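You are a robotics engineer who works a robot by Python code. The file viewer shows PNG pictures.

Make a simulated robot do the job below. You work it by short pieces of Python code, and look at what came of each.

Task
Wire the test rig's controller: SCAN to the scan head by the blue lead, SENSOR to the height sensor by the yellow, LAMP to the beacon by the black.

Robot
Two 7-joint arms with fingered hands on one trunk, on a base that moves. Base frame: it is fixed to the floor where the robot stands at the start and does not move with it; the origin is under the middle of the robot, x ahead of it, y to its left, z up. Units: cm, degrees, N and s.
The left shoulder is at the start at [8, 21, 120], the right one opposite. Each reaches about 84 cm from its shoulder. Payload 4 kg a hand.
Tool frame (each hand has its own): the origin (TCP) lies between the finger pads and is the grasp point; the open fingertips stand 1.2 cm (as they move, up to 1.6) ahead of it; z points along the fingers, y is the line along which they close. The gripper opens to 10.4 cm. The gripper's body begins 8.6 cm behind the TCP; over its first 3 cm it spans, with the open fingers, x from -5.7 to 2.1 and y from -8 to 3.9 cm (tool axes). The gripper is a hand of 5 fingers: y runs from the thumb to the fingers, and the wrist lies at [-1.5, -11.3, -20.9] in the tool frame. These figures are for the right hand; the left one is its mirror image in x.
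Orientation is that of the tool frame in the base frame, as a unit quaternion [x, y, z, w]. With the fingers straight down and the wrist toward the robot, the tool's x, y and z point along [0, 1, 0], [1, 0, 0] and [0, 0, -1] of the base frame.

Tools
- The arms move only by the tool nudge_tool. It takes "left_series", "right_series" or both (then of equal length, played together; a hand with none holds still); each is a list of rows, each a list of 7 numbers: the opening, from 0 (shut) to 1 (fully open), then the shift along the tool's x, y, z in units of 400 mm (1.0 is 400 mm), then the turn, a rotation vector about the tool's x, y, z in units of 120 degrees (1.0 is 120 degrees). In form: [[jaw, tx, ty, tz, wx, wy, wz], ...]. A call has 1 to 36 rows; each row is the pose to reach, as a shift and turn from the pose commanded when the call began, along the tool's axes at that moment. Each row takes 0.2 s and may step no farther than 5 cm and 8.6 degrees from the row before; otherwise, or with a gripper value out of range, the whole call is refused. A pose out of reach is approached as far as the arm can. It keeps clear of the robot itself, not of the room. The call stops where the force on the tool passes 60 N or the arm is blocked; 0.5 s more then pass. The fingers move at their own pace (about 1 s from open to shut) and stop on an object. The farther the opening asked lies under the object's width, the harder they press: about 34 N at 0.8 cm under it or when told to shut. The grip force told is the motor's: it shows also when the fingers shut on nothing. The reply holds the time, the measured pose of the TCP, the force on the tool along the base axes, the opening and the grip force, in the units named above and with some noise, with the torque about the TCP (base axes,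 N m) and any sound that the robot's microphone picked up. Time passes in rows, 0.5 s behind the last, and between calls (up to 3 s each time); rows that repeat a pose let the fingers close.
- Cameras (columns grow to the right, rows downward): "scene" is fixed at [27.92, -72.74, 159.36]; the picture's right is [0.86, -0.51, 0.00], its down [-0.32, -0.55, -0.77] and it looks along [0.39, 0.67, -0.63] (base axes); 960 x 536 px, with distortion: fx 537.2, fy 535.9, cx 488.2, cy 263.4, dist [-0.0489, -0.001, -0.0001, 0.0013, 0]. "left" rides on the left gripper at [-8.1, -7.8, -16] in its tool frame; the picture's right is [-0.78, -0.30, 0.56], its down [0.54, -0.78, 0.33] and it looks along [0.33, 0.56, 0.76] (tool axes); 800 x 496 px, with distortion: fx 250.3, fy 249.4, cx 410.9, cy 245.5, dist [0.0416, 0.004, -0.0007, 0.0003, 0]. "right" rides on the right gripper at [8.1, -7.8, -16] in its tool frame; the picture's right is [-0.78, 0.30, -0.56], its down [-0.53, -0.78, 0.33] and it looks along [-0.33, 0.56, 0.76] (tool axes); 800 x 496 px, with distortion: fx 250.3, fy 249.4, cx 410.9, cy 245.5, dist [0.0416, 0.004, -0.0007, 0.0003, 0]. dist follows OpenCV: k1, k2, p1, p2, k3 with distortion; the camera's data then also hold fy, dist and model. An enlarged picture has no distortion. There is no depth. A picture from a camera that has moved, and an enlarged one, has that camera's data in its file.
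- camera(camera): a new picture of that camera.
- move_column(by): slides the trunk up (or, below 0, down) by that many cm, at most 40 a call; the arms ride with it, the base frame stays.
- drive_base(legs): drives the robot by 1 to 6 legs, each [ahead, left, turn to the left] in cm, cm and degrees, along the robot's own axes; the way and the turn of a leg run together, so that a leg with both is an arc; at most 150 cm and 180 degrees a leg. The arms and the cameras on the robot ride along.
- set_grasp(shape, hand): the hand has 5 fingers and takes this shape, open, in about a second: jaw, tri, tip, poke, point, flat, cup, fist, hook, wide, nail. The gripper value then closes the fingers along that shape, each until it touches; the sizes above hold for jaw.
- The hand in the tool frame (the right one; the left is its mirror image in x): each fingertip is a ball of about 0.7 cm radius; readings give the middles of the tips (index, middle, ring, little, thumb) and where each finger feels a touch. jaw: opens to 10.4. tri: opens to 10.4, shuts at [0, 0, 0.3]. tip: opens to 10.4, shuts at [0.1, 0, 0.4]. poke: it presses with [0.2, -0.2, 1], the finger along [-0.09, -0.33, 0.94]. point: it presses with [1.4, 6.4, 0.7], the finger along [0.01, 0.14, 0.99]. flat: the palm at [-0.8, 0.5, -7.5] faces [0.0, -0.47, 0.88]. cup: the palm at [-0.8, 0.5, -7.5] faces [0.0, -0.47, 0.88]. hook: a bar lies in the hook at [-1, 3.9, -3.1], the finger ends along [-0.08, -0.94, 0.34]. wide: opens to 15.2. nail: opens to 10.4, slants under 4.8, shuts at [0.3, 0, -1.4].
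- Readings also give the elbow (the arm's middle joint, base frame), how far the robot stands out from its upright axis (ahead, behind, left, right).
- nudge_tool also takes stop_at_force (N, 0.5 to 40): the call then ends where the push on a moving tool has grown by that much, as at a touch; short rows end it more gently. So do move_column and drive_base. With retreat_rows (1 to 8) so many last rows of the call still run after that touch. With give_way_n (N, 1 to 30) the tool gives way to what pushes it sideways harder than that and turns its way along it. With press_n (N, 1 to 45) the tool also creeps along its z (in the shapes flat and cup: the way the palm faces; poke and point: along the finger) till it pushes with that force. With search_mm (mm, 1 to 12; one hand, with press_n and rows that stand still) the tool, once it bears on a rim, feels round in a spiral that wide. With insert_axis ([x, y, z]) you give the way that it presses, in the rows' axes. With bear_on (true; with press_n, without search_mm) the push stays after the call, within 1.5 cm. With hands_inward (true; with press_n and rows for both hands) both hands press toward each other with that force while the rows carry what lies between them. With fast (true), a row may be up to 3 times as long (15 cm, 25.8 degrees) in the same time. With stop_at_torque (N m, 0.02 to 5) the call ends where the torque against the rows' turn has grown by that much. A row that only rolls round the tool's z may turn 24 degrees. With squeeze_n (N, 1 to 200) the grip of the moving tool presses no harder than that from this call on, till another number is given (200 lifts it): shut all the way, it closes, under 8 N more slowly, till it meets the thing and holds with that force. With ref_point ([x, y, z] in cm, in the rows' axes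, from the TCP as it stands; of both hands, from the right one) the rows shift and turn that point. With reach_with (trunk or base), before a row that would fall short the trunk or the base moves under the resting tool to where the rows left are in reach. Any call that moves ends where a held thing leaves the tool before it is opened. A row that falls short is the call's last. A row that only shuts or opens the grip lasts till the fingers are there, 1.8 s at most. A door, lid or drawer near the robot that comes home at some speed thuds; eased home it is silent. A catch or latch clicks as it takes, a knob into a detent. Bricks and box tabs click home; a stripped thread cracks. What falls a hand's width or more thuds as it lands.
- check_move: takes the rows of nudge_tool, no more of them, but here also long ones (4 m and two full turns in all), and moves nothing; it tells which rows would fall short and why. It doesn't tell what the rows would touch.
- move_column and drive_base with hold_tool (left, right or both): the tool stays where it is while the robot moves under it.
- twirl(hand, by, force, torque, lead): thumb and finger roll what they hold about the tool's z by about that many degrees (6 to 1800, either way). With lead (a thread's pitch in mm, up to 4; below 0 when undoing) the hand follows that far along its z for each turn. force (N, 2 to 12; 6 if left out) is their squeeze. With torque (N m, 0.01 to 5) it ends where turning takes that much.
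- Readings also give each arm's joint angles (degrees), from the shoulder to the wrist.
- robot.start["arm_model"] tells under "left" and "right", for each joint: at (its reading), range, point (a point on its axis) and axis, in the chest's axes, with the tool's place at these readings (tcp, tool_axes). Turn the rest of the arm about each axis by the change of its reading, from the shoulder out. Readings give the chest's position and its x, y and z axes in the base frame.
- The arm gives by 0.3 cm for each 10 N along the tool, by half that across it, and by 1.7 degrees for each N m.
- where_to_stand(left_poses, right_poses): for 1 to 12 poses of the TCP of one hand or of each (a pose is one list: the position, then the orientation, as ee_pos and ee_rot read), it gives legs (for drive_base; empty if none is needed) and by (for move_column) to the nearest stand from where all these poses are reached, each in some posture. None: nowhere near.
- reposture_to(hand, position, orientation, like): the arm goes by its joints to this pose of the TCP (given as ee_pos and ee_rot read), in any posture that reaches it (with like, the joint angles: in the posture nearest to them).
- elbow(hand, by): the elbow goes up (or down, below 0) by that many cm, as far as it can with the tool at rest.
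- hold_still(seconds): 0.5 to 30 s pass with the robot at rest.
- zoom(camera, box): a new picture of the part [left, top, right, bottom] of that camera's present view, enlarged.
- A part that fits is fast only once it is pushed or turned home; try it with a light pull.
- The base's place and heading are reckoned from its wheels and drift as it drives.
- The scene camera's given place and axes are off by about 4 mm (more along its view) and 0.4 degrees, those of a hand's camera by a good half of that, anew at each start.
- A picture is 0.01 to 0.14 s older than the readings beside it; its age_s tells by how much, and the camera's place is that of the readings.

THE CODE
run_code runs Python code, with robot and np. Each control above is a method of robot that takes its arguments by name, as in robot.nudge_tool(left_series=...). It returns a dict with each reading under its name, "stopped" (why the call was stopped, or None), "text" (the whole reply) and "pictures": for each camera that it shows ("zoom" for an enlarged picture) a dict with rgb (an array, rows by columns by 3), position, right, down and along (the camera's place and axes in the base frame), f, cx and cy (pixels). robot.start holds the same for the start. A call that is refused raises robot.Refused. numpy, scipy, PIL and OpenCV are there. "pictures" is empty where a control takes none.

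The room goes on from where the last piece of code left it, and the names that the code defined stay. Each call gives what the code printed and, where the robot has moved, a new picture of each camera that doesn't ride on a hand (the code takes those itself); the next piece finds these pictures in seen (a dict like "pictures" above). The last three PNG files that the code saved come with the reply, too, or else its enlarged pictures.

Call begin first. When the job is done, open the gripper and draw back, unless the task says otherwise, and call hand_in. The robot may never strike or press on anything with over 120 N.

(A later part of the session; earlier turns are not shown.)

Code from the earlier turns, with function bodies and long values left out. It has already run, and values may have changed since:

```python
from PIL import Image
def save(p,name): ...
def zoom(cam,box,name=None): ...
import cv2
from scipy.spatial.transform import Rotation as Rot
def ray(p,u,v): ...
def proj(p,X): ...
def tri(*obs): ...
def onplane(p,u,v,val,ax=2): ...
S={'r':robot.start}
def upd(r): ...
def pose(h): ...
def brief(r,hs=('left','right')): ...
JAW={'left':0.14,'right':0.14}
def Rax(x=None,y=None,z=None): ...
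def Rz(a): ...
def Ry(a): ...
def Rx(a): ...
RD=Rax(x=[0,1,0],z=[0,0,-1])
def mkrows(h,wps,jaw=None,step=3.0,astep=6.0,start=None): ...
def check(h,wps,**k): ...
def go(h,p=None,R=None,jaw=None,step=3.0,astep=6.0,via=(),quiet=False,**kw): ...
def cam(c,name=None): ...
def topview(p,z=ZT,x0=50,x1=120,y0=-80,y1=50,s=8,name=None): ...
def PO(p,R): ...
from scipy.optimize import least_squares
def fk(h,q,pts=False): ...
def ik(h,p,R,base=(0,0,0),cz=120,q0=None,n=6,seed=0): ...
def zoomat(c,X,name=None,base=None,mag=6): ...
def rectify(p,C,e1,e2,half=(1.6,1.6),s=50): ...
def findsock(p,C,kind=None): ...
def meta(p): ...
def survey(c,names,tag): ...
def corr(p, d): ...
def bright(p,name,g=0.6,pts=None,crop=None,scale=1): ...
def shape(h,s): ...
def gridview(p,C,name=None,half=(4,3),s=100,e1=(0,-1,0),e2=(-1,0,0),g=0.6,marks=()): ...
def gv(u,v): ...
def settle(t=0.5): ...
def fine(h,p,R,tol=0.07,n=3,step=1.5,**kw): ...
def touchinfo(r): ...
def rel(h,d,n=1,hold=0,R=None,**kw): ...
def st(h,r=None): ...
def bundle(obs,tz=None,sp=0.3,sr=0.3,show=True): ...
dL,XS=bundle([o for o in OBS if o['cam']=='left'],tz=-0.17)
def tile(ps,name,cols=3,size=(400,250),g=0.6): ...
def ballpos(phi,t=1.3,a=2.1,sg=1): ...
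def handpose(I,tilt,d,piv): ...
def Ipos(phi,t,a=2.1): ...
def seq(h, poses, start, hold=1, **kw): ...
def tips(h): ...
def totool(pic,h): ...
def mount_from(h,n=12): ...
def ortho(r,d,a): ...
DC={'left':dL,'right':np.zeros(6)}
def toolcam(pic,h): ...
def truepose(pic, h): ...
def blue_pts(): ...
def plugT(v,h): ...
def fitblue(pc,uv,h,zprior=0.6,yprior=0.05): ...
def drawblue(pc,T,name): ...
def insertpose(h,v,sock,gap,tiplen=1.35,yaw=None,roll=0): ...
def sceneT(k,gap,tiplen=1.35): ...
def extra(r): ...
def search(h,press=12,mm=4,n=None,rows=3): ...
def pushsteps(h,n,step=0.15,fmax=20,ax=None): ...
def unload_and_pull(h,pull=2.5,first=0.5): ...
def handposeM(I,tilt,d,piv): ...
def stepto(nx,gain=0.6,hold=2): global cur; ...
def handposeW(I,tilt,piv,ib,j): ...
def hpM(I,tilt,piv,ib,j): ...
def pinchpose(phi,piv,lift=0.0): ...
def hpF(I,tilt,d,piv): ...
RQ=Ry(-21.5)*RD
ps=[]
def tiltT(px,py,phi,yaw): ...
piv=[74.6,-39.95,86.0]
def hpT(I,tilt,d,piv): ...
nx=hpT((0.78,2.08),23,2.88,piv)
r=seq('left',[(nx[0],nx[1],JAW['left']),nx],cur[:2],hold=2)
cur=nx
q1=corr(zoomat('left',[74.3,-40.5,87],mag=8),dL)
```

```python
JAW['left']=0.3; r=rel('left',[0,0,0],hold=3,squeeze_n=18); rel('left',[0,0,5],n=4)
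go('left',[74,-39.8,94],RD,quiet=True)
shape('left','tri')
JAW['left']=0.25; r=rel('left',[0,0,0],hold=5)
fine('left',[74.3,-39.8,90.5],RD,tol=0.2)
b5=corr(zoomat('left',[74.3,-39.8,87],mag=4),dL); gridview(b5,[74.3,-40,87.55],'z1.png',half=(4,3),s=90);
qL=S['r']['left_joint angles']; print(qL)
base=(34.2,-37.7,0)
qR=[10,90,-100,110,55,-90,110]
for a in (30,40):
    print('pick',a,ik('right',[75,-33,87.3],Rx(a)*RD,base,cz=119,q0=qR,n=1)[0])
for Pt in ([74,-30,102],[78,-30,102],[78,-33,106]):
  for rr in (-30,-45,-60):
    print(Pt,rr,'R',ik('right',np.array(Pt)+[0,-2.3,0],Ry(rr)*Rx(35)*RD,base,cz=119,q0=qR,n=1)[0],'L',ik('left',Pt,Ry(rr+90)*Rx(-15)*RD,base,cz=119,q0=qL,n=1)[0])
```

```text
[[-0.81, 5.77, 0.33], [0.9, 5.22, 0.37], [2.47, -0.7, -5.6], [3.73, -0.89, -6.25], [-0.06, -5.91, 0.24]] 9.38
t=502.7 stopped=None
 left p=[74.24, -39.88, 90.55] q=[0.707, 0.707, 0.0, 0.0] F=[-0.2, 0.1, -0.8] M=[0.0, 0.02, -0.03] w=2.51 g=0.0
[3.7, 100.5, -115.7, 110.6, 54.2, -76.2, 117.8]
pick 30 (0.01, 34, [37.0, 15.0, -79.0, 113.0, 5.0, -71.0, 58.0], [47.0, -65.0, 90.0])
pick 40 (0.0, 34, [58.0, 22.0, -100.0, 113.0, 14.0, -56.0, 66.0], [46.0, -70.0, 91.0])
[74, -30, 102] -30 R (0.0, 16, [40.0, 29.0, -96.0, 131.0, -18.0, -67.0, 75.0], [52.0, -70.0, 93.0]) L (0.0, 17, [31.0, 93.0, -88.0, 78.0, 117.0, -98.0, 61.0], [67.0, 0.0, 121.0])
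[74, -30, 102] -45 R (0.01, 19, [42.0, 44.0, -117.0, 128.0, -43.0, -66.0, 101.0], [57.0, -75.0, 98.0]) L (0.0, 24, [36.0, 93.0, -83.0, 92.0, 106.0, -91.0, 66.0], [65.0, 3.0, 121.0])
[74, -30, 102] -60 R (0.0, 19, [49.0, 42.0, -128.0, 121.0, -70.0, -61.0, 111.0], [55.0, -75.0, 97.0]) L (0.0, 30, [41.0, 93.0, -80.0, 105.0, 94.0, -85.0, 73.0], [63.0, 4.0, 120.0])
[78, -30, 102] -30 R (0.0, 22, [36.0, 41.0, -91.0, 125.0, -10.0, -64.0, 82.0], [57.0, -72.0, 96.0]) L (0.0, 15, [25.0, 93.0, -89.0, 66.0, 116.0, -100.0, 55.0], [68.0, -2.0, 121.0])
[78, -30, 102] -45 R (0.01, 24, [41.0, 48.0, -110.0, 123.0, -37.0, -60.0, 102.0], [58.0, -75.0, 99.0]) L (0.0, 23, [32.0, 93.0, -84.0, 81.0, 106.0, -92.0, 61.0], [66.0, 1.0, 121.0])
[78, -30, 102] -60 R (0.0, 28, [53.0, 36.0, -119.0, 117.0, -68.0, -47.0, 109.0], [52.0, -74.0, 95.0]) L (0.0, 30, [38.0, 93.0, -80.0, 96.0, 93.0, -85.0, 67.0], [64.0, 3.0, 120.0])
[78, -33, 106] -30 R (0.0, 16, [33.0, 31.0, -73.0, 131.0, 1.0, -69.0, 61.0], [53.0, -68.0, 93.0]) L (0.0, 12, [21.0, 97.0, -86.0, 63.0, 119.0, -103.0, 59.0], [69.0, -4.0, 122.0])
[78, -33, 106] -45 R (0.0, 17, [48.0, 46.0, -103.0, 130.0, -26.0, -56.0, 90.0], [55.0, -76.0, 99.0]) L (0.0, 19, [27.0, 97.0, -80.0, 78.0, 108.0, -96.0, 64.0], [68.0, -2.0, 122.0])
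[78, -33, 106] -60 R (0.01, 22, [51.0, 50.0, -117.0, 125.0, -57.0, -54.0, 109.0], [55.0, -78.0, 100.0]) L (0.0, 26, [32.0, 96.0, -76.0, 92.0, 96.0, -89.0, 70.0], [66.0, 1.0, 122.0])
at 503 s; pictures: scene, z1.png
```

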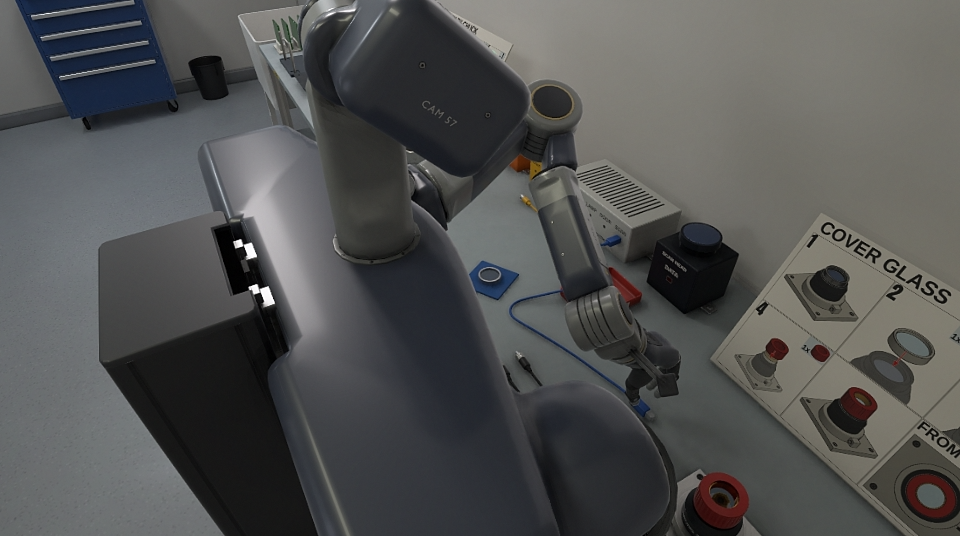

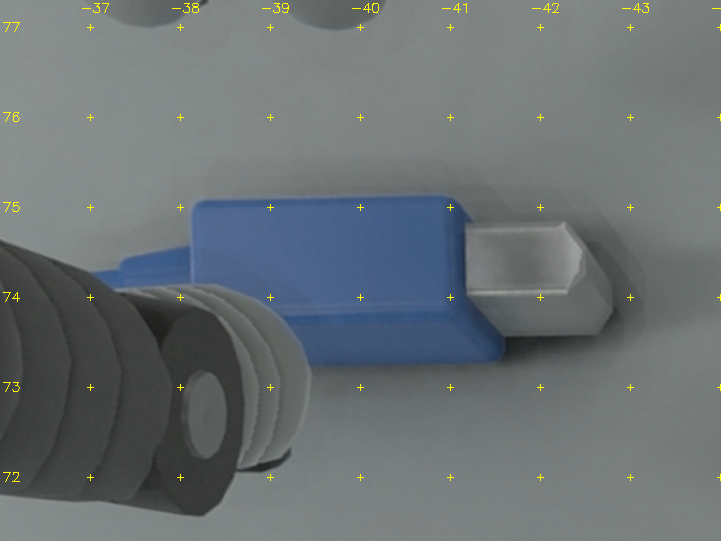

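```python
fine('left',[74.35,-39.65,87.38],RD,tol=0.12,step=0.4,stop_at_force=4)
JAW['left']=0.0; r=rel('left',[0,0,0],hold=3,squeeze_n=18); st('left',r)
rel('left',[0,0,1.2],n=3,hold=1)
go('left',[75.5,-32.5,88.5],RD,step=0.8,quiet=True); settle()
r=go('left',[75.5,-32.5,87.38],RD,step=0.15,stop_at_force=4)
JAW['left']=0.3; r=rel('left',[0,0,0],hold=3); st('left',r)
rel('left',[0,0,4],n=4)
r=go('left',[74,-22,104],RD); cam('left','l.png')
r=go('left',[74,-5,110],RD)
```

```text
t=507.7 stopped=None
 left p=[74.3, -39.65, 87.32] q=[0.707, 0.707, 0.0, 0.0] F=[-0.4, -0.2, 0.7] M=[-0.05, 0.0, 0.02] w=2.51 g=0.0
p [74.31, -39.64, 87.32] F [0.24, -0.01, 0.35] w 0.66 g 18.0 ['left_touch: [[-0.97, 0.48, 0.4], [0.91, 0.7, 0.42], -, -, [0.03, -0.84, 0.28]]']
t=515.6 stopped=None
 left p=[75.51, -32.43, 87.38] q=[0.707, 0.707, 0.0, 0.0] F=[0.1, -0.6, 0.8] M=[-0.01, -0.01, 0.0] w=0.7 g=17.9
p [75.52, -32.43, 87.38] F [-0.05, 0.07, 0.26] w 3.14 g 0.0 []
t=521.5 stopped=None
 left p=[74.24, -22.34, 104.14] q=[0.707, 0.707, 0.0, 0.0] F=[0.7, 0.4, -0.1] M=[-0.01, -0.01, 0.03] w=3.14 g=0.1
t=523.7 stopped=None
 left p=[73.7, -4.87, 110.14] q=[0.707, 0.707, 0.0, 0.0] F=[-0.4, -1.2, 0.8] M=[-0.03, 0.03, -0.04] w=3.14 g=0.1
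at 524 s; pictures: scene, l.png
```

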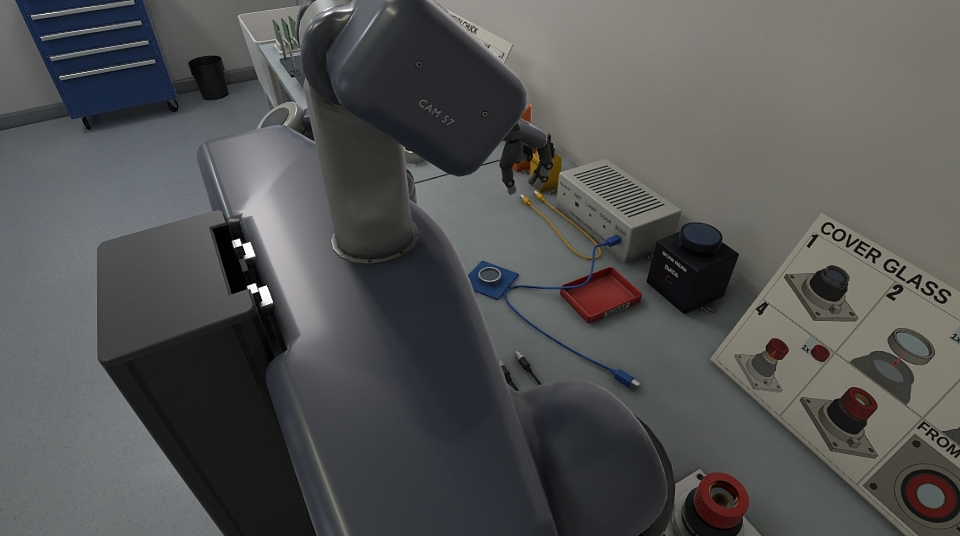

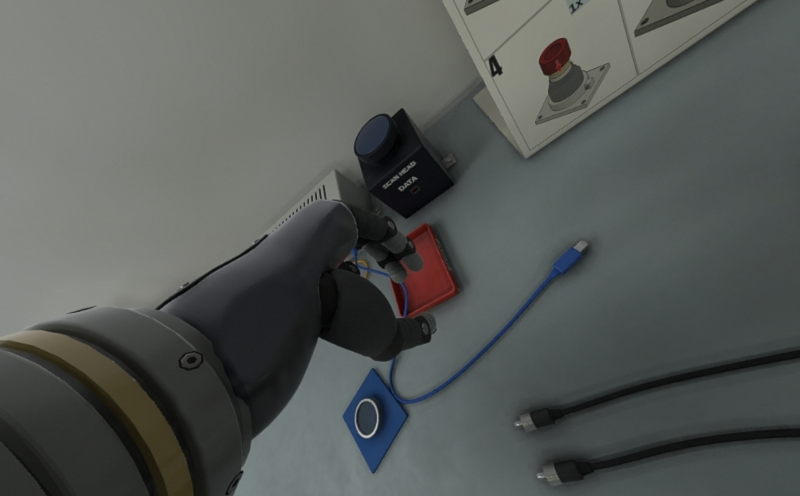

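```python
r=upd(robot.drive_base(legs=[[-36,0,0],[0,28,0]])); print(r['robot x, y, heading'],r['chest position'])
c=np.array(r['chest position'])
qt=[70,60,-55,110,55,-100,15]
t,Rt,ps_=fk('right',qt,True); print(t,Rt.T.round(2),ps_[3])
o=ik('right',[c[0]+34,c[1]-36,108],RD,(c[0],c[1],0),cz=c[2],q0=qt,n=1)[0]; print(o)
try:
    r=upd(robot.reposture_to(hand='right',position=[float(c[0]+34),float(c[1]-36),108.0],orientation=[float(x) for x in RD.as_quat()],like=qt)); brief(r); print(r['right_joint angles'],r['right_elbow'],r['stands out'],extra(r))
except robot.Refused as e: print('refused',e)
```

```text
[-0.89, -8.96, -0.9] [-1.02, -8.81, 119.26]
[ 44.44370819 -34.18172523 -18.10277378] [[-0.02  1.   -0.03]
 [ 1.    0.02 -0.09]
 [-0.09 -0.03 -1.  ]] [ 14.90590399 -45.46584076 -15.95949622]
(0.0, 11, [96.0, 72.0, -50.0, 125.0, 82.0, -98.0, 19.0], [2.0, -58.0, 109.0])
t=532.0 stopped=None
 left p=[39.15, 23.08, 109.95] q=[0.713, 0.702, 0.0, 0.0] F=[-0.3, 0.2, -0.1] M=[0.0, 0.0, -0.04] w=3.14 g=0.1
 right p=[33.04, -44.9, 107.94] q=[0.708, 0.707, -0.001, 0.001] F=[-0.2, -0.6, -0.1] M=[-0.02, -0.01, 0.02] w=1.49 g=0.1
[94.6, 73.4, -50.2, 124.9, 82.9, -97.6, 19.8] [2.31, -57.92, 108.91] [45.7, 27.0, 57.4, 55.7] []
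at 532 s; pictures: scene
```

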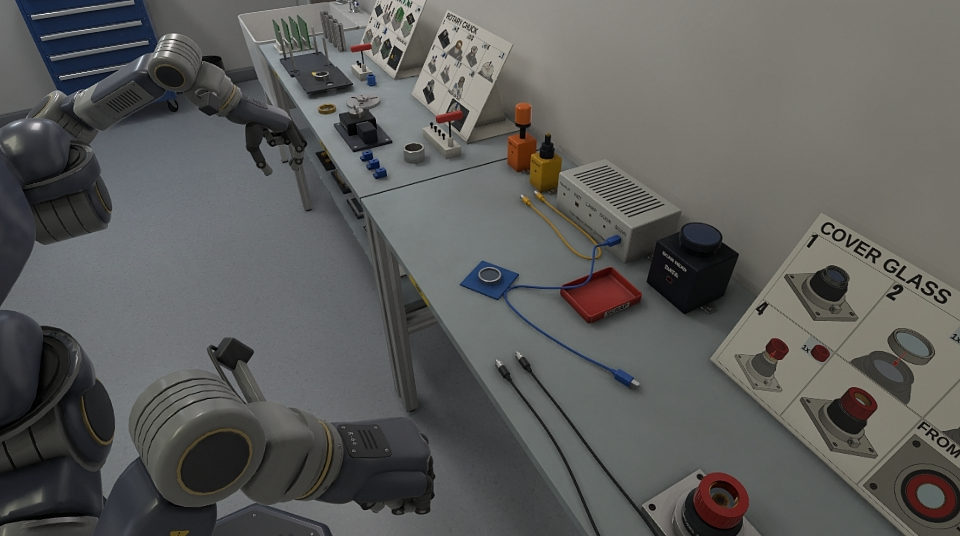

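```python
JAW['right']=0.2
r=go('right',[43,-20,106],Rx(10)*RD); print(r['right_joint angles'],r['right_elbow'],r['stands out'])
x,y,hd=r['robot x, y, heading']
def drive_to(X,Y,H=0,order='yx'):
    x,y,hd=S['r']['robot x, y, heading']; Rb=Rz(hd).inv()
    a=Rb.apply([0,Y-y,0]); b=Rb.apply([X-x,0,0])
    legs=[[float(a[0]),float(a[1]),0],[float(b[0]),float(b[1]),0]]
    if order=='xy': legs=legs[::-1]
    legs=[l for l in legs if np.hypot(l[0],l[1])>0.7]
    if abs(H-hd)>1.5: legs.append([0,0,float(H-hd)])
    r=upd(robot.drive_base(legs=legs)); print(r['robot x, y, heading'],r['chest position'],r['stands out'],r['stopped'],extra(r)); return r
if r['stands out'][3]<55: r=drive_to(28,-30); brief(r)
cam('right','r.png');
```

```text
t=534.9 stopped=None
 right p=[42.85, -19.83, 106.22] q=[0.704, 0.705, 0.061, -0.063] F=[0.5, 0.0, -0.1] M=[0.03, -0.04, -0.03] w=2.13 g=0.0
[44.3, 83.9, -67.0, 120.4, 63.3, -92.3, 71.1] [26.18, -52.58, 115.21] [48.6, 27.0, 57.5, 50.1]
[27.84, -28.89, -0.3] [27.96, -29.01, 119.19] [48.7, 27.0, 57.4, 50.1] None []
t=538.8 stopped=None
 left p=[67.6, 3.21, 109.98] q=[0.71, 0.704, -0.001, 0.001] F=[0.7, 0.5, -0.4] M=[0.0, 0.01, -0.02] w=3.14 g=0.0
 right p=[71.81, -39.7, 106.08] q=[0.701, 0.707, 0.061, -0.064] F=[-0.1, 0.5, -0.6] M=[-0.01, 0.03, 0.01] w=2.13 g=0.0
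at 539 s; pictures: scene, r.png
```

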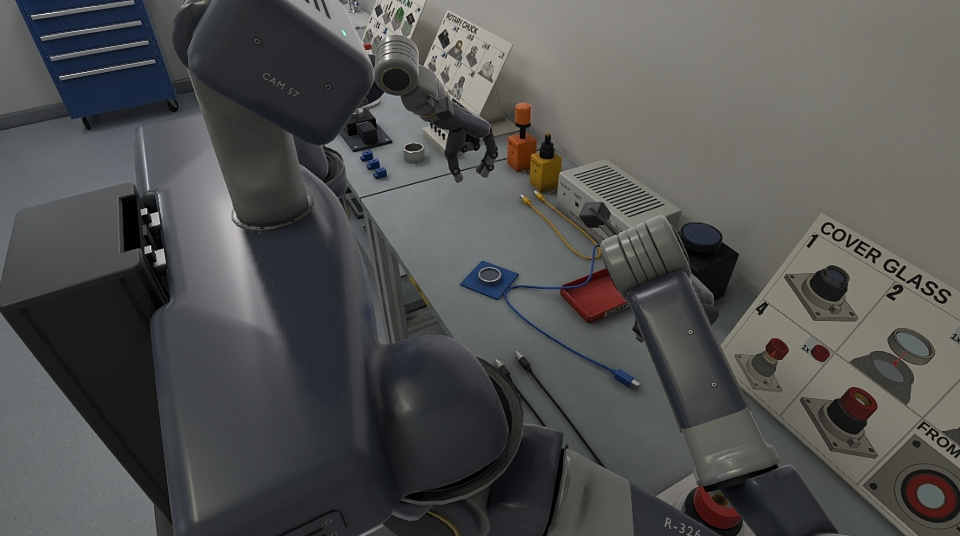

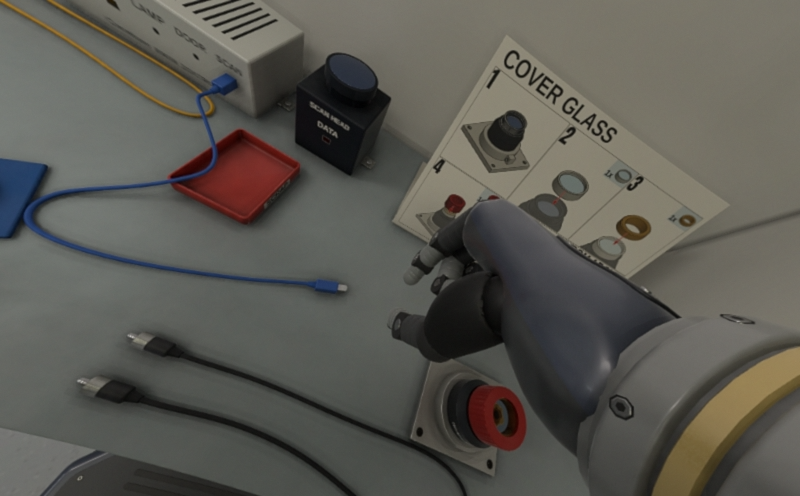

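```python
RN=Rx(35)*RD
check('right',[([75.5,-36,94],RN),([75.5,-35,87.3],RN),([76,-33,102],RN),([76,-33,102],Ry(-45)*RN)])
r=go('right',[75.5,-36,94],RN); settle(); print(r['right_joint angles'],r['right_elbow'],r['stands out'])
def drawtips(pic,h,name,extra_pts=()):
    pc=toolcam(pic,h); im=(255*(np.asarray(pic['rgb'])/255.)**0.6).astype(np.uint8).copy()
    for t in np.array(S['r'][h+'_fingertips'])[[0,1,4]]:
        u,v=proj(pc,t); d=t-pc['position']; e=np.cross(d,[0,0,1.]); e/=np.linalg.norm(e); e2=np.cross(d,e); e2/=np.linalg.norm(e2)
        pts=np.array([proj(pc,t+0.7*(e*np.cos(a)+e2*np.sin(a))) for a in np.linspace(0,6.283,30)]); cv2.polylines(im,[pts.round().astype(np.int32)],True,(0,255,0),1,cv2.LINE_AA)
    Image.fromarray(im).save(name)
p,R=pose('right'); raw=zoomat('right',p+R.apply([0,0,0.4]),mag=6); drawtips(raw,'right','z2.png')
raw=zoomat('right',[75.5,-33,87],mag=5); gridview(raw,[75.5,-33,87.5],'z1.png',half=(4,3),s=90);
```

```text
every row is in reach
right fingertips at the last pose, as now bent (base frame): [[77.3, -32.8, 103.1], [73.3, -36.5, 104.2], [73.2, -38.2, 103.8], [73.1, -39.5, 103.6], [74.7, -32.9, 100.6]]
t=540.3 stopped=None
 right p=[75.48, -36.07, 93.87] q=[0.676, 0.674, 0.211, -0.211] F=[0.6, 0.2, -0.1] M=[0.0, 0.0, -0.01] w=2.13 g=0.1
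[58.3, 52.8, -86.7, 112.7, 46.0, -57.7, 61.4] [45.9, -71.61, 100.94] [52.4, 27.0, 57.4, 49.9]
at 541 s; pictures: scene, z2.png, z1.png
```

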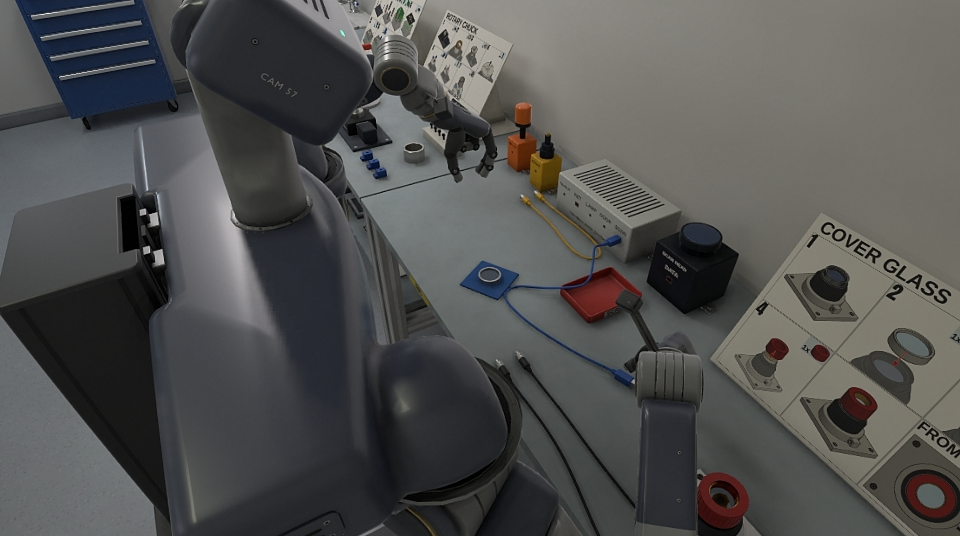

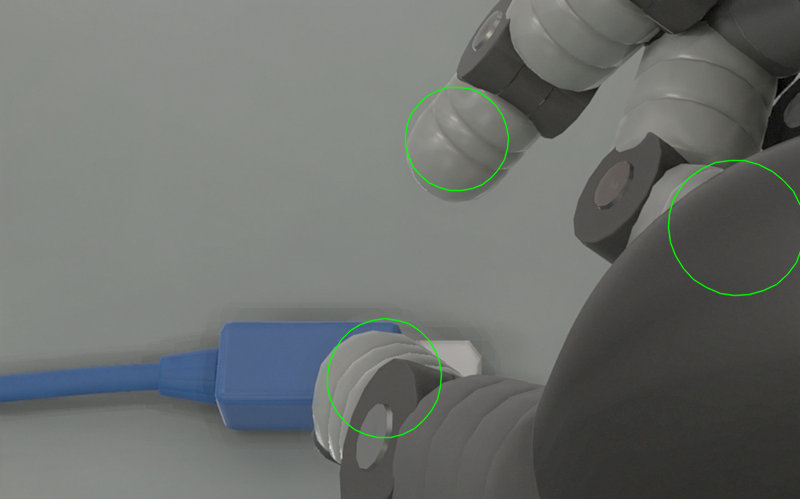

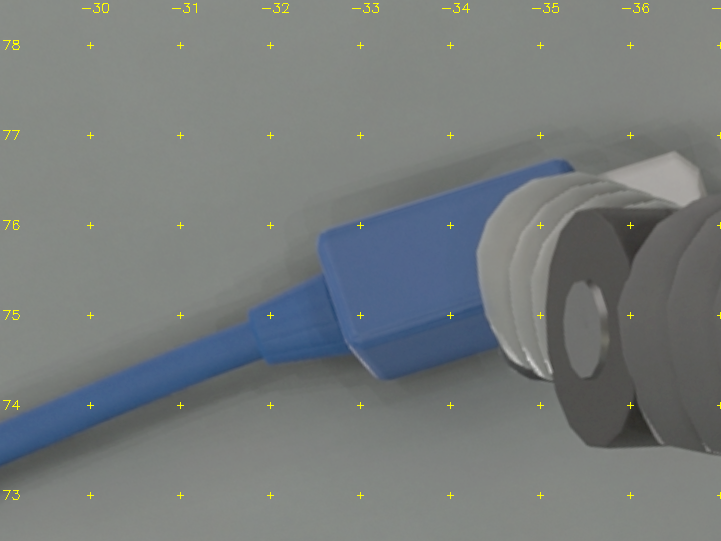

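```python
DC['right']=np.array([0.1,-0.14,0,0,0,0])
RN=Rz(16.5)*Rx(35)*RD; nP=Rz(16.5).apply([0,-1,0])
NP=np.array([76.4,-36.3,87.0]); bo=np.array([0.02,-0.05,0.38])
JAW['right']=0.22
fine('right',NP-RN.apply(bo)+[0,0,2.0],RN,tol=0.15); print(S['r']['right_joint angles'],S['r']['right_elbow'],S['r']['right_fingertips'])
raw=zoomat('right',NP,mag=6); gridview(corr(raw,DC['right']),[76,-35.5,87.4],'z1.png',half=(4,3),s=90,marks=[NP]); drawtips(raw,'right','z2.png')
```

```text
t=545.0 stopped=None
 right p=[76.59, -36.58, 89.29] q=[0.572, 0.763, 0.18, -0.24] F=[-0.3, 0.7, -0.1] M=[0.02, 0.01, 0.03] w=2.33 g=0.1
[57.5, 56.2, -90.2, 97.5, 72.1, -47.0, 28.3] [47.09, -72.38, 102.47] [[0.0, 1.8, 0.4], [-0.91, -0.33, -4.67], [-2.55, -0.68, -5.49], [-3.64, -0.81, -6.23], [-0.08, -1.92, 0.26]]
at 545 s; pictures: scene, z1.png, z2.png
```

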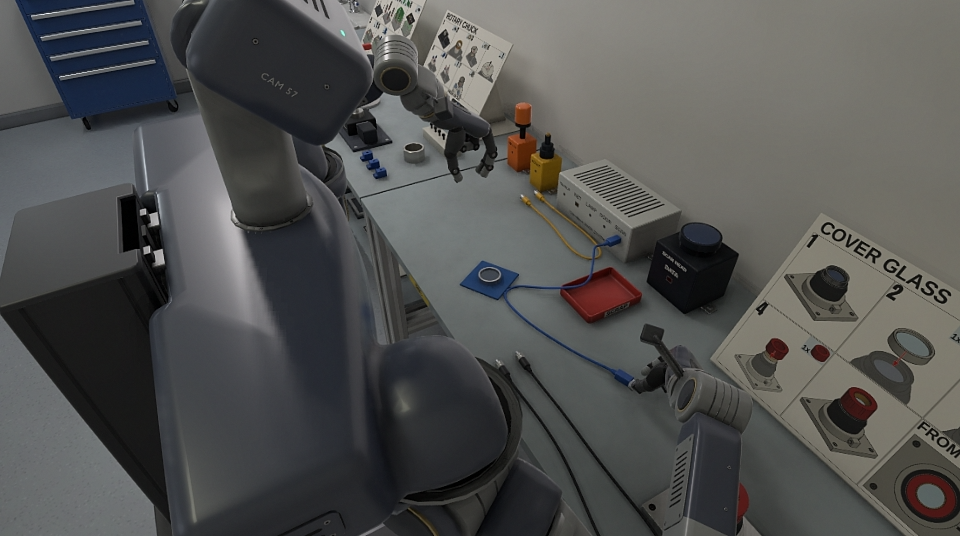

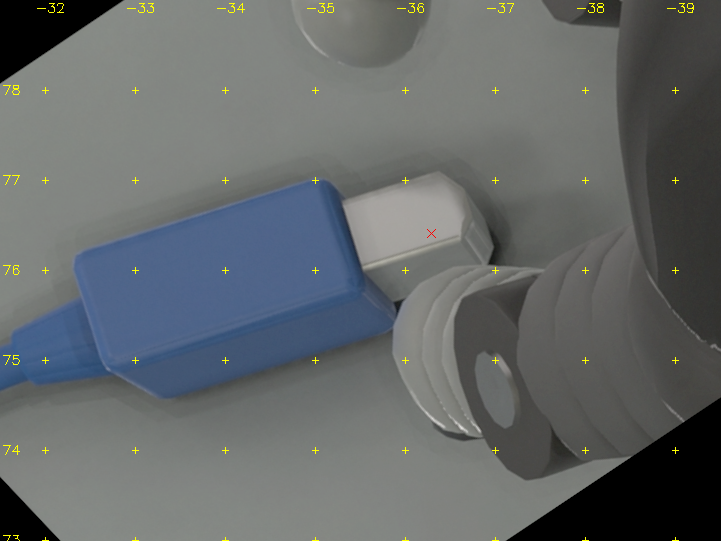

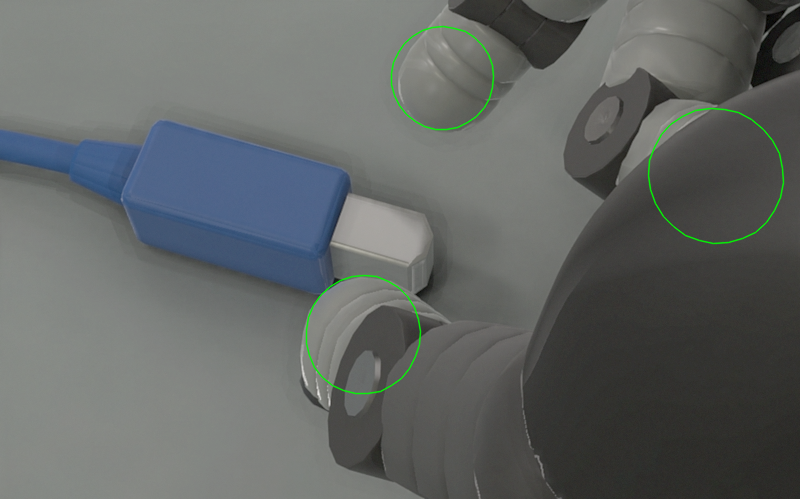

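```python
NP=np.array([76.58,-36.17,86.98])
fine('right',NP-RN.apply(bo),RN,tol=0.09,step=0.3,stop_at_force=4); st('right'); print(tips('right')[[0,4]])
raw=zoomat('right',NP,mag=6); drawtips(raw,'right','z1.png')
JAW['right']=0.0; r=rel('right',[0,0,0],hold=4,squeeze_n=15); st('right',r); print(r['right_fingertips'])
r=rel('right',[0,0,2.5],n=5,hold=2); st('right',r)
p,R=pose('right'); raw=zoomat('right',p+R.apply([1,0,1]),mag=6); drawtips(raw,'right','z2.png')
```

```text
t=549.5 stopped=None
 right p=[76.83, -36.35, 87.3] q=[0.572, 0.765, 0.178, -0.237] F=[0.1, -0.1, 0.0] M=[0.01, 0.02, -0.03] w=2.33 g=0.1
p [76.83, -36.35, 87.3] F [0.29, -0.14, 0.87] w 2.33 g 0.1 ['right_touch: [-, -, -, -, [-0.56, -2.04, 1.13]]']
[[ 78.49 -35.62  86.97]
 [ 74.97 -36.81  87.04]]
p [76.69, -36.31, 87.34] F [-0.09, -0.24, 0.46] w 0.61 g 7.1 ['right_touch: [[0.12, 0.43, 0.36], -, -, -, [-0.01, -0.41, 0.29]]']
[[0.17, 0.81, 0.43], [-0.87, -0.31, -5.72], [-2.45, -0.6, -6.42], [-3.6, -0.73, -6.91], [-0.01, -0.95, 0.3]]
p [76.69, -36.3, 89.86] F [-0.28, -0.07, 0.07] w 0.61 g 6.7 ['right_touch: [[0.09, 0.47, 0.41], -, -, -, [0.02, -0.3, 0.29]]']
at 553 s; pictures: scene, z1.png, z2.png
```

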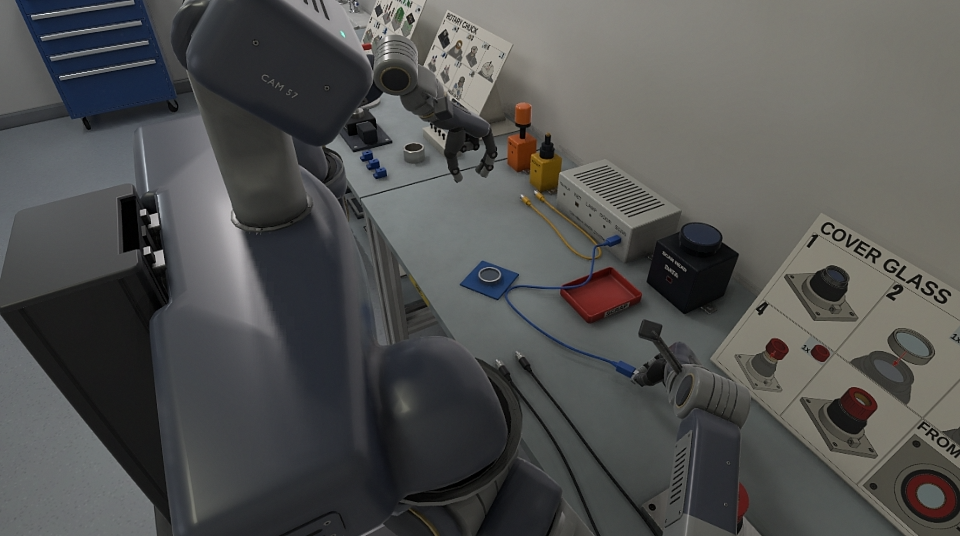

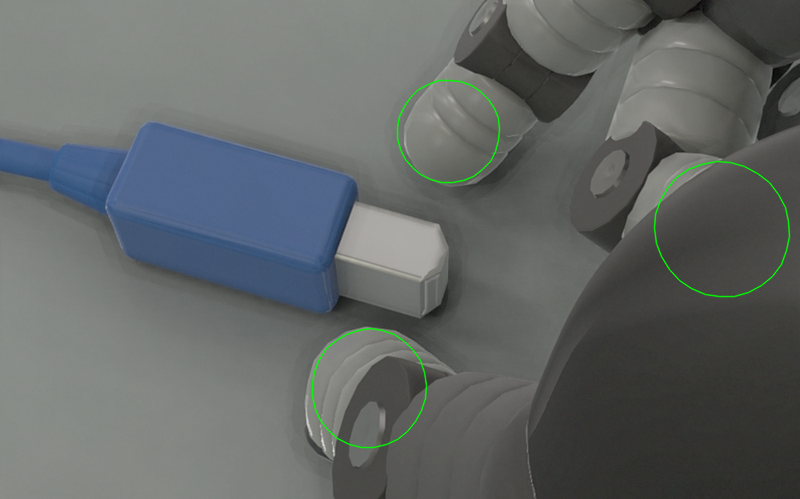

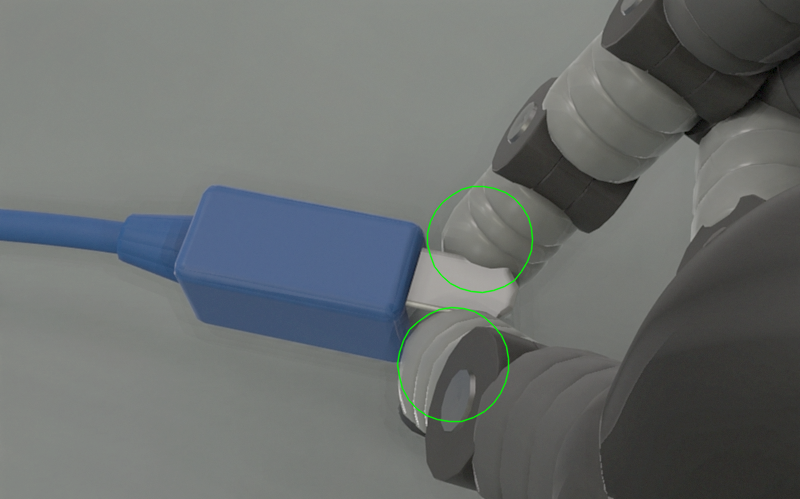

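```python
RTR=Ry(-45)*Rx(35)*RD
check('right',[([76,-34,95],Rz(8)*Rx(35)*RD),([75,-31,100],RTR)])
r=go('right',[76,-34,95],Rz(8)*Rx(35)*RD,step=0.8,astep=2); st('right',r)
r=go('right',[75,-31,100],RTR,step=0.8,astep=3); settle(); st('right'); print(r['right_joint angles'],r['right_elbow'],r['stands out'])
p,R=pose('right'); rawR=zoomat('right',p+R.apply([1,0,1]),mag=6); drawtips(rawR,'right','z2.png')
```

```text
every row is in reach
right fingertips at the last pose, as now bent (base frame): [[75.7, -30.7, 100.3], [71.8, -35.1, 102.8], [71.8, -36.9, 102.4], [72.0, -38.1, 102.2], [74.4, -30.9, 99.0]]
t=555.1 stopped=None
 right p=[75.87, -34.14, 95.0] q=[0.626, 0.719, 0.197, -0.228] F=[0.0, -0.6, 0.7] M=[-0.01, -0.02, 0.01] w=0.7 g=7.2
p [75.87, -34.14, 95.0] F [0.0, -0.6, 0.7] w 0.7 g 7.2 ['right_touch: [[0.07, 0.35, 0.25], -, -, -, [0.07, -0.4, 0.29]]']
t=558.8 stopped=None
 right p=[74.98, -31.03, 99.97] q=[0.541, 0.705, 0.455, 0.061] F=[0.2, 0.6, -1.3] M=[0.0, 0.02, 0.06] w=0.7 g=6.9
p [74.97, -31.02, 99.96] F [-0.33, 0.48, -0.3] w 0.7 g 6.9 ['right_touch: [[0.08, 0.31, 0.32], -, -, -, [0.11, -0.45, 0.33]]']
[83.4, 23.8, -115.3, 121.1, -11.6, -24.9, 56.3] [34.92, -62.9, 92.22] [49.3, 27.0, 57.5, 41.1]
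at 559 s; pictures: scene, z2.png
```

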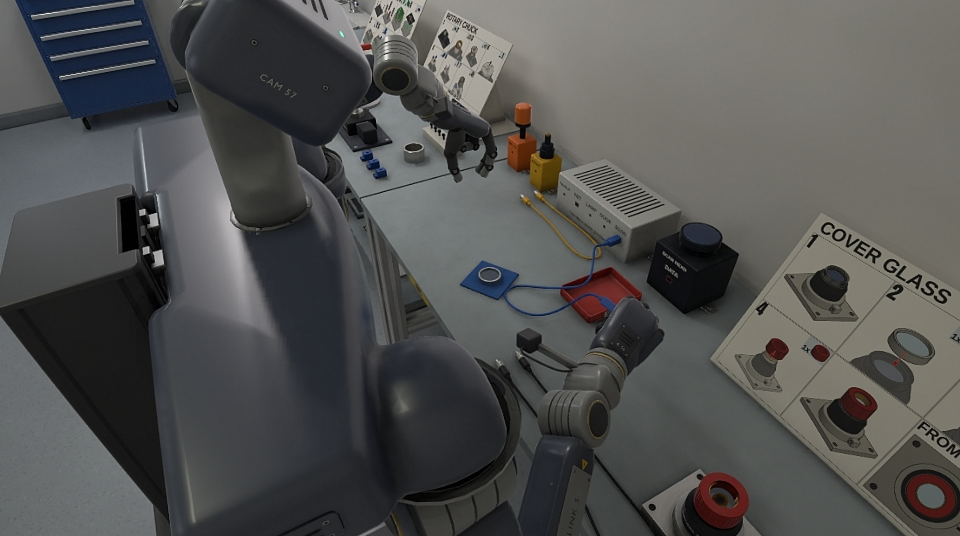

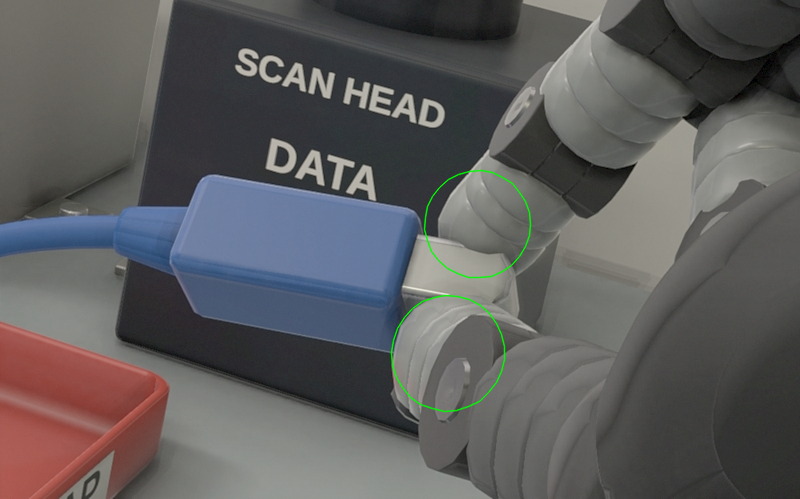

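```python
pcR=toolcam(rawR,'right'); R0_=(Rx(35)*RD).inv()
def upT(v):
    Rr=Rot.from_rotvec(np.radians(v[3:]))*R0_
    return (lambda a: v[:3]+Rr.apply([a[2],-a[0],a[1]])),Rr
pts={(-2.95,.75,.65):(208,177),(-2.95,.75,-.65):(172,258),(-2.95,-.75,-.65):(196,314),(-.05,.75,.65):(419,212),(0,.59,.39):(419,237),(0,.59,-.39):(403,289),(-3.9,0,0):(121,231)}
def res(v):
    T,_=upT(v); out=[]
    for a,x in pts.items(): out+=list((proj(pcR,T(a))-x)/3)
    return np.r_[out,(T((0.7,0.2,0))-[0.08,-0.05,0.33])/[0.2,0.08,0.2],v[3:]/10]
s=least_squares(res,np.array([0.6,0,0.9,0,0,0.])); print(s.x.round(2),s.fun.round(1)); vR=s.x
drawblue(pcR,upT(vR)[0],'z1.png')
p,R=truepose(rawR,'right'); T,Rr=upT(vR)
RPl=R*Rr; ctr=p+R.apply(T((-1.5,0,0))); print('ctr',ctr.round(2),RPl.as_matrix().round(2))
# left grasp: top-down on the plug after a further +90 about its axis, leaning back 13 deg, grip 0.3 behind the middle
RG=RPl*Ry(90)*Rx(-13)*RD
gL=ctr+RPl.apply([0,0.25,0])-RG.apply([0,-0.05,0.36])
pre=gL+RG.apply([0,0,-6])+RPl.apply([0,1.5,0])
print(gL.round(2),pre.round(2))
check('left',[(pre+[0,8,3],RG),(pre,RG),(gL,RG)]);
```

```text
[ 0.49 -0.16  0.95  6.33 -0.67 -3.19] [-1.2 -1.1 -0.1  0.7 -1.9  0.1  0.1 -0.1 -0.1 -0.3  0.5  0.2  2.7  0.4
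 -0.2 -0.2  0.3  0.6 -0.1 -0.3]
ctr [ 75.16 -28.48  99.42] [[ 0.74 -0.07 -0.66]
 [ 0.11  0.99  0.01]
 [ 0.66 -0.08  0.75]]
[ 75.43 -28.12  99.59] [ 79.57 -24.65 103.22]
every row is in reach
left fingertips at the last pose, as now bent (base frame): [[76.9, -29.1, 97.8], [76.5, -27.5, 97.5], [78.3, -23.9, 103.1], [78.4, -22.7, 103.3], [73.6, -28.2, 101.2]]
at 559 s; pictures: scene, z1.png
```

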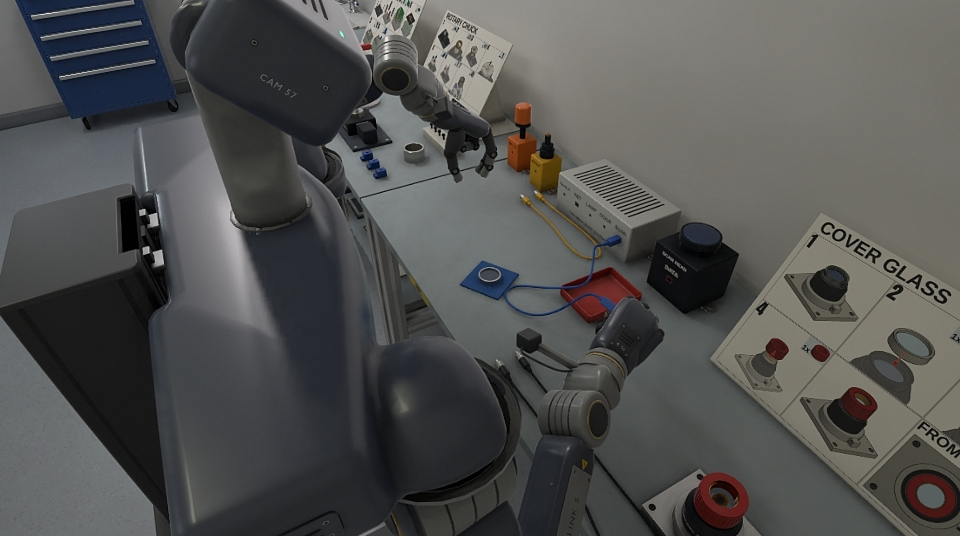

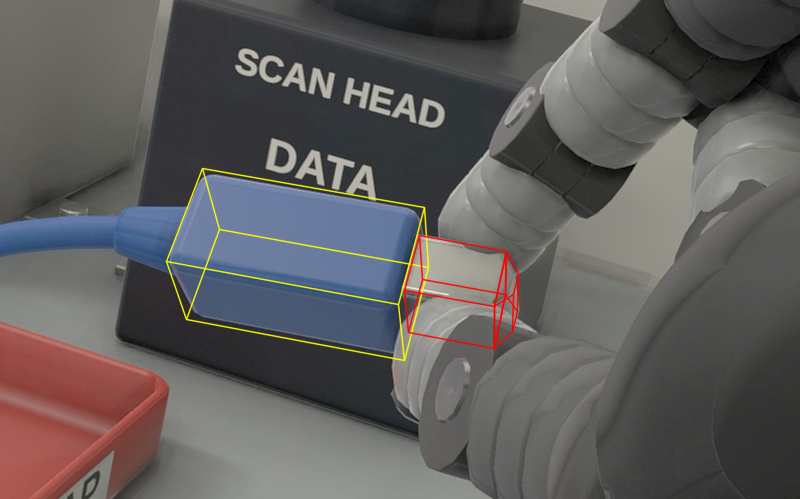

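```python
JAW['left']=0.27
r=go('left',pre+[0,10,4],RG,step=2.5,astep=5); print(r['left_joint angles'],r['left_elbow'])
r=go('left',pre,RG,step=1.0,stop_at_force=5); settle(); st('right')
def worldT(raw):
    p,R=truepose(raw,'right'); T,_=upT(vR); return lambda a: p+R.apply(T(a))
rawR=zoomat('right',ctr,mag=3); bright(rawR,'z2.png')
rawL=zoomat('left',ctr,mag=5); drawblue(corr(rawL,dL),worldT(rawR),'z1.png')
```

```text
t=562.6 stopped=None
 left p=[79.64, -14.74, 107.22] q=[0.591, 0.681, -0.393, -0.178] F=[0.5, -0.1, 0.9] M=[0.01, 0.04, 0.01] w=2.83 g=0.0
[29.9, 97.2, -80.6, 54.7, 108.9, -103.0, 42.5] [60.61, 8.32, 122.45]
t=568.0 stopped=None
 left p=[79.62, -24.45, 103.52] q=[0.591, 0.679, -0.398, -0.178] F=[0.2, -0.8, 0.9] M=[0.1, -0.05, -0.03] w=2.83 g=0.0
p [74.97, -30.95, 99.97] F [0.01, -0.3, -0.42] w 0.65 g 6.8 ['right_touch: [[0.05, 0.29, 0.33], -, -, -, [0.1, -0.45, 0.31]]']
at 569 s; pictures: scene, z2.png, z1.png
```

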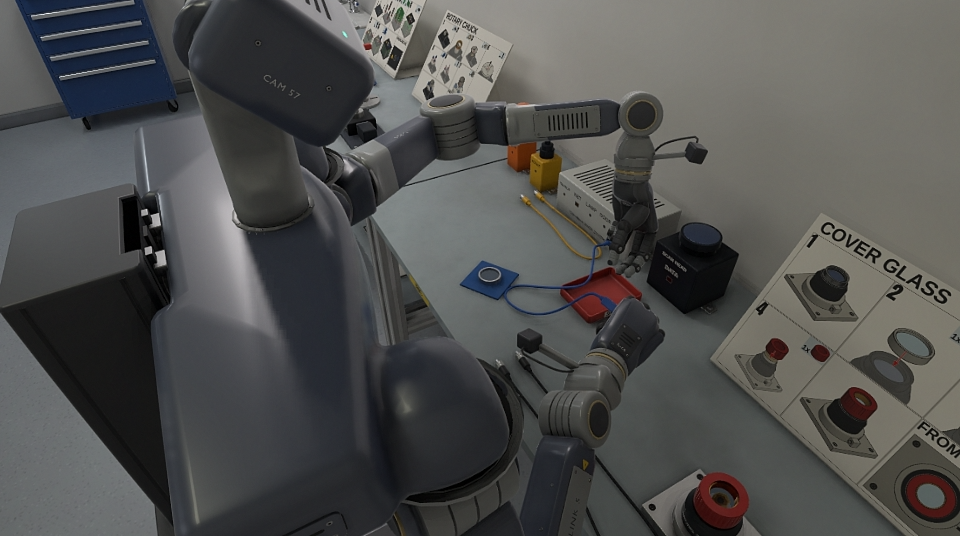

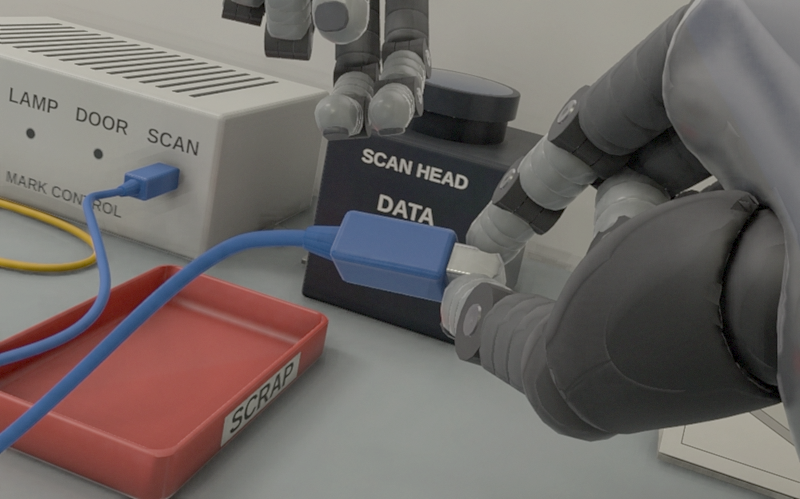

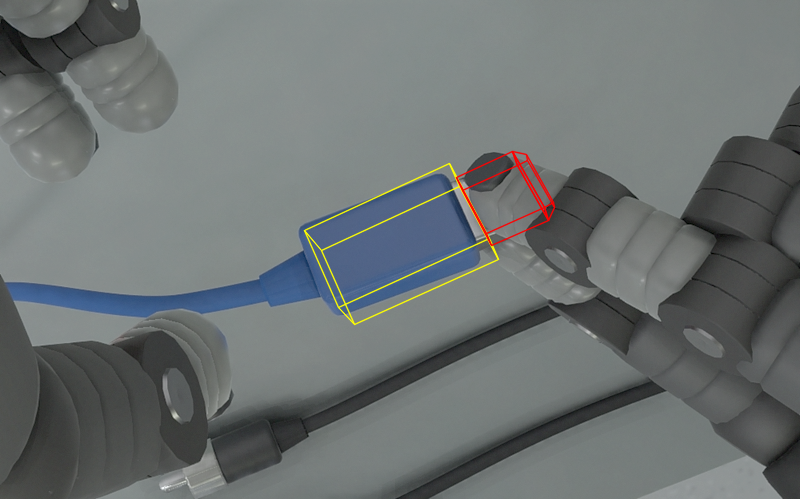

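```python
p,R=truepose(rawR,'right'); T,Rr=upT(vR); RPl=R*Rr; ctr=p+R.apply(T((-1.5,0,0)))
RG=RPl*Ry(90)*Rx(-13)*RD
gL=ctr+RPl.apply([0,0.35,0])-RG.apply([0,-0.05,0.36])
r=go('left',gL+RPl.apply([2.2,0.3,0]),RG,step=0.6,stop_at_force=3); settle()
fine('left',gL,RG,tol=0.1,step=0.4,stop_at_force=3); st('left'); st('right')
rawR=zoomat('right',ctr,mag=5); rawL=zoomat('left',ctr,mag=5)
def drawtips_on(pic,h,name,T=None):
    im=(255*(np.asarray(pic['rgb'])/255.)**0.6).astype(np.uint8).copy(); Image.fromarray(im).save(name)
bright(rawR,'z2.png'); drawblue(corr(rawL,dL),worldT(rawR),'z1.png')
print('left tips in plug frame (X,Y,Z)',RPl.inv().apply(tips('left')[[0,1,4]]-ctr).round(2))
```

```text
t=571.3 stopped=None
 left p=[77.05, -27.68, 100.94] q=[0.59, 0.679, -0.397, -0.178] F=[-0.3, -0.3, -0.3] M=[0.0, 0.0, 0.02] w=2.83 g=0.0
t=576.0 stopped=None
 left p=[75.52, -28.18, 99.56] q=[0.591, 0.68, -0.394, -0.181] F=[0.3, -0.1, 1.0] M=[0.0, 0.0, -0.01] w=2.83 g=0.1
p [75.52, -28.18, 99.56] F [0.04, 0.11, -0.43] w 2.83 g 0.1 ['right_touch: [[0.09, 0.36, 0.33], -, -, -, [0.05, -0.48, 0.25]]']
p [74.95, -30.95, 99.98] F [-0.29, -0.01, -0.35] w 0.63 g 6.9 ['right_touch: [[0.09, 0.36, 0.33], -, -, -, [0.05, -0.48, 0.25]]']
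left tips in plug frame (X,Y,Z) [[ 0.22 -0.52 -2.1 ]
 [-0.2   1.07 -2.13]
 [ 0.12  0.36  2.15]]
at 576 s; pictures: scene, z2.png, z1.png
```

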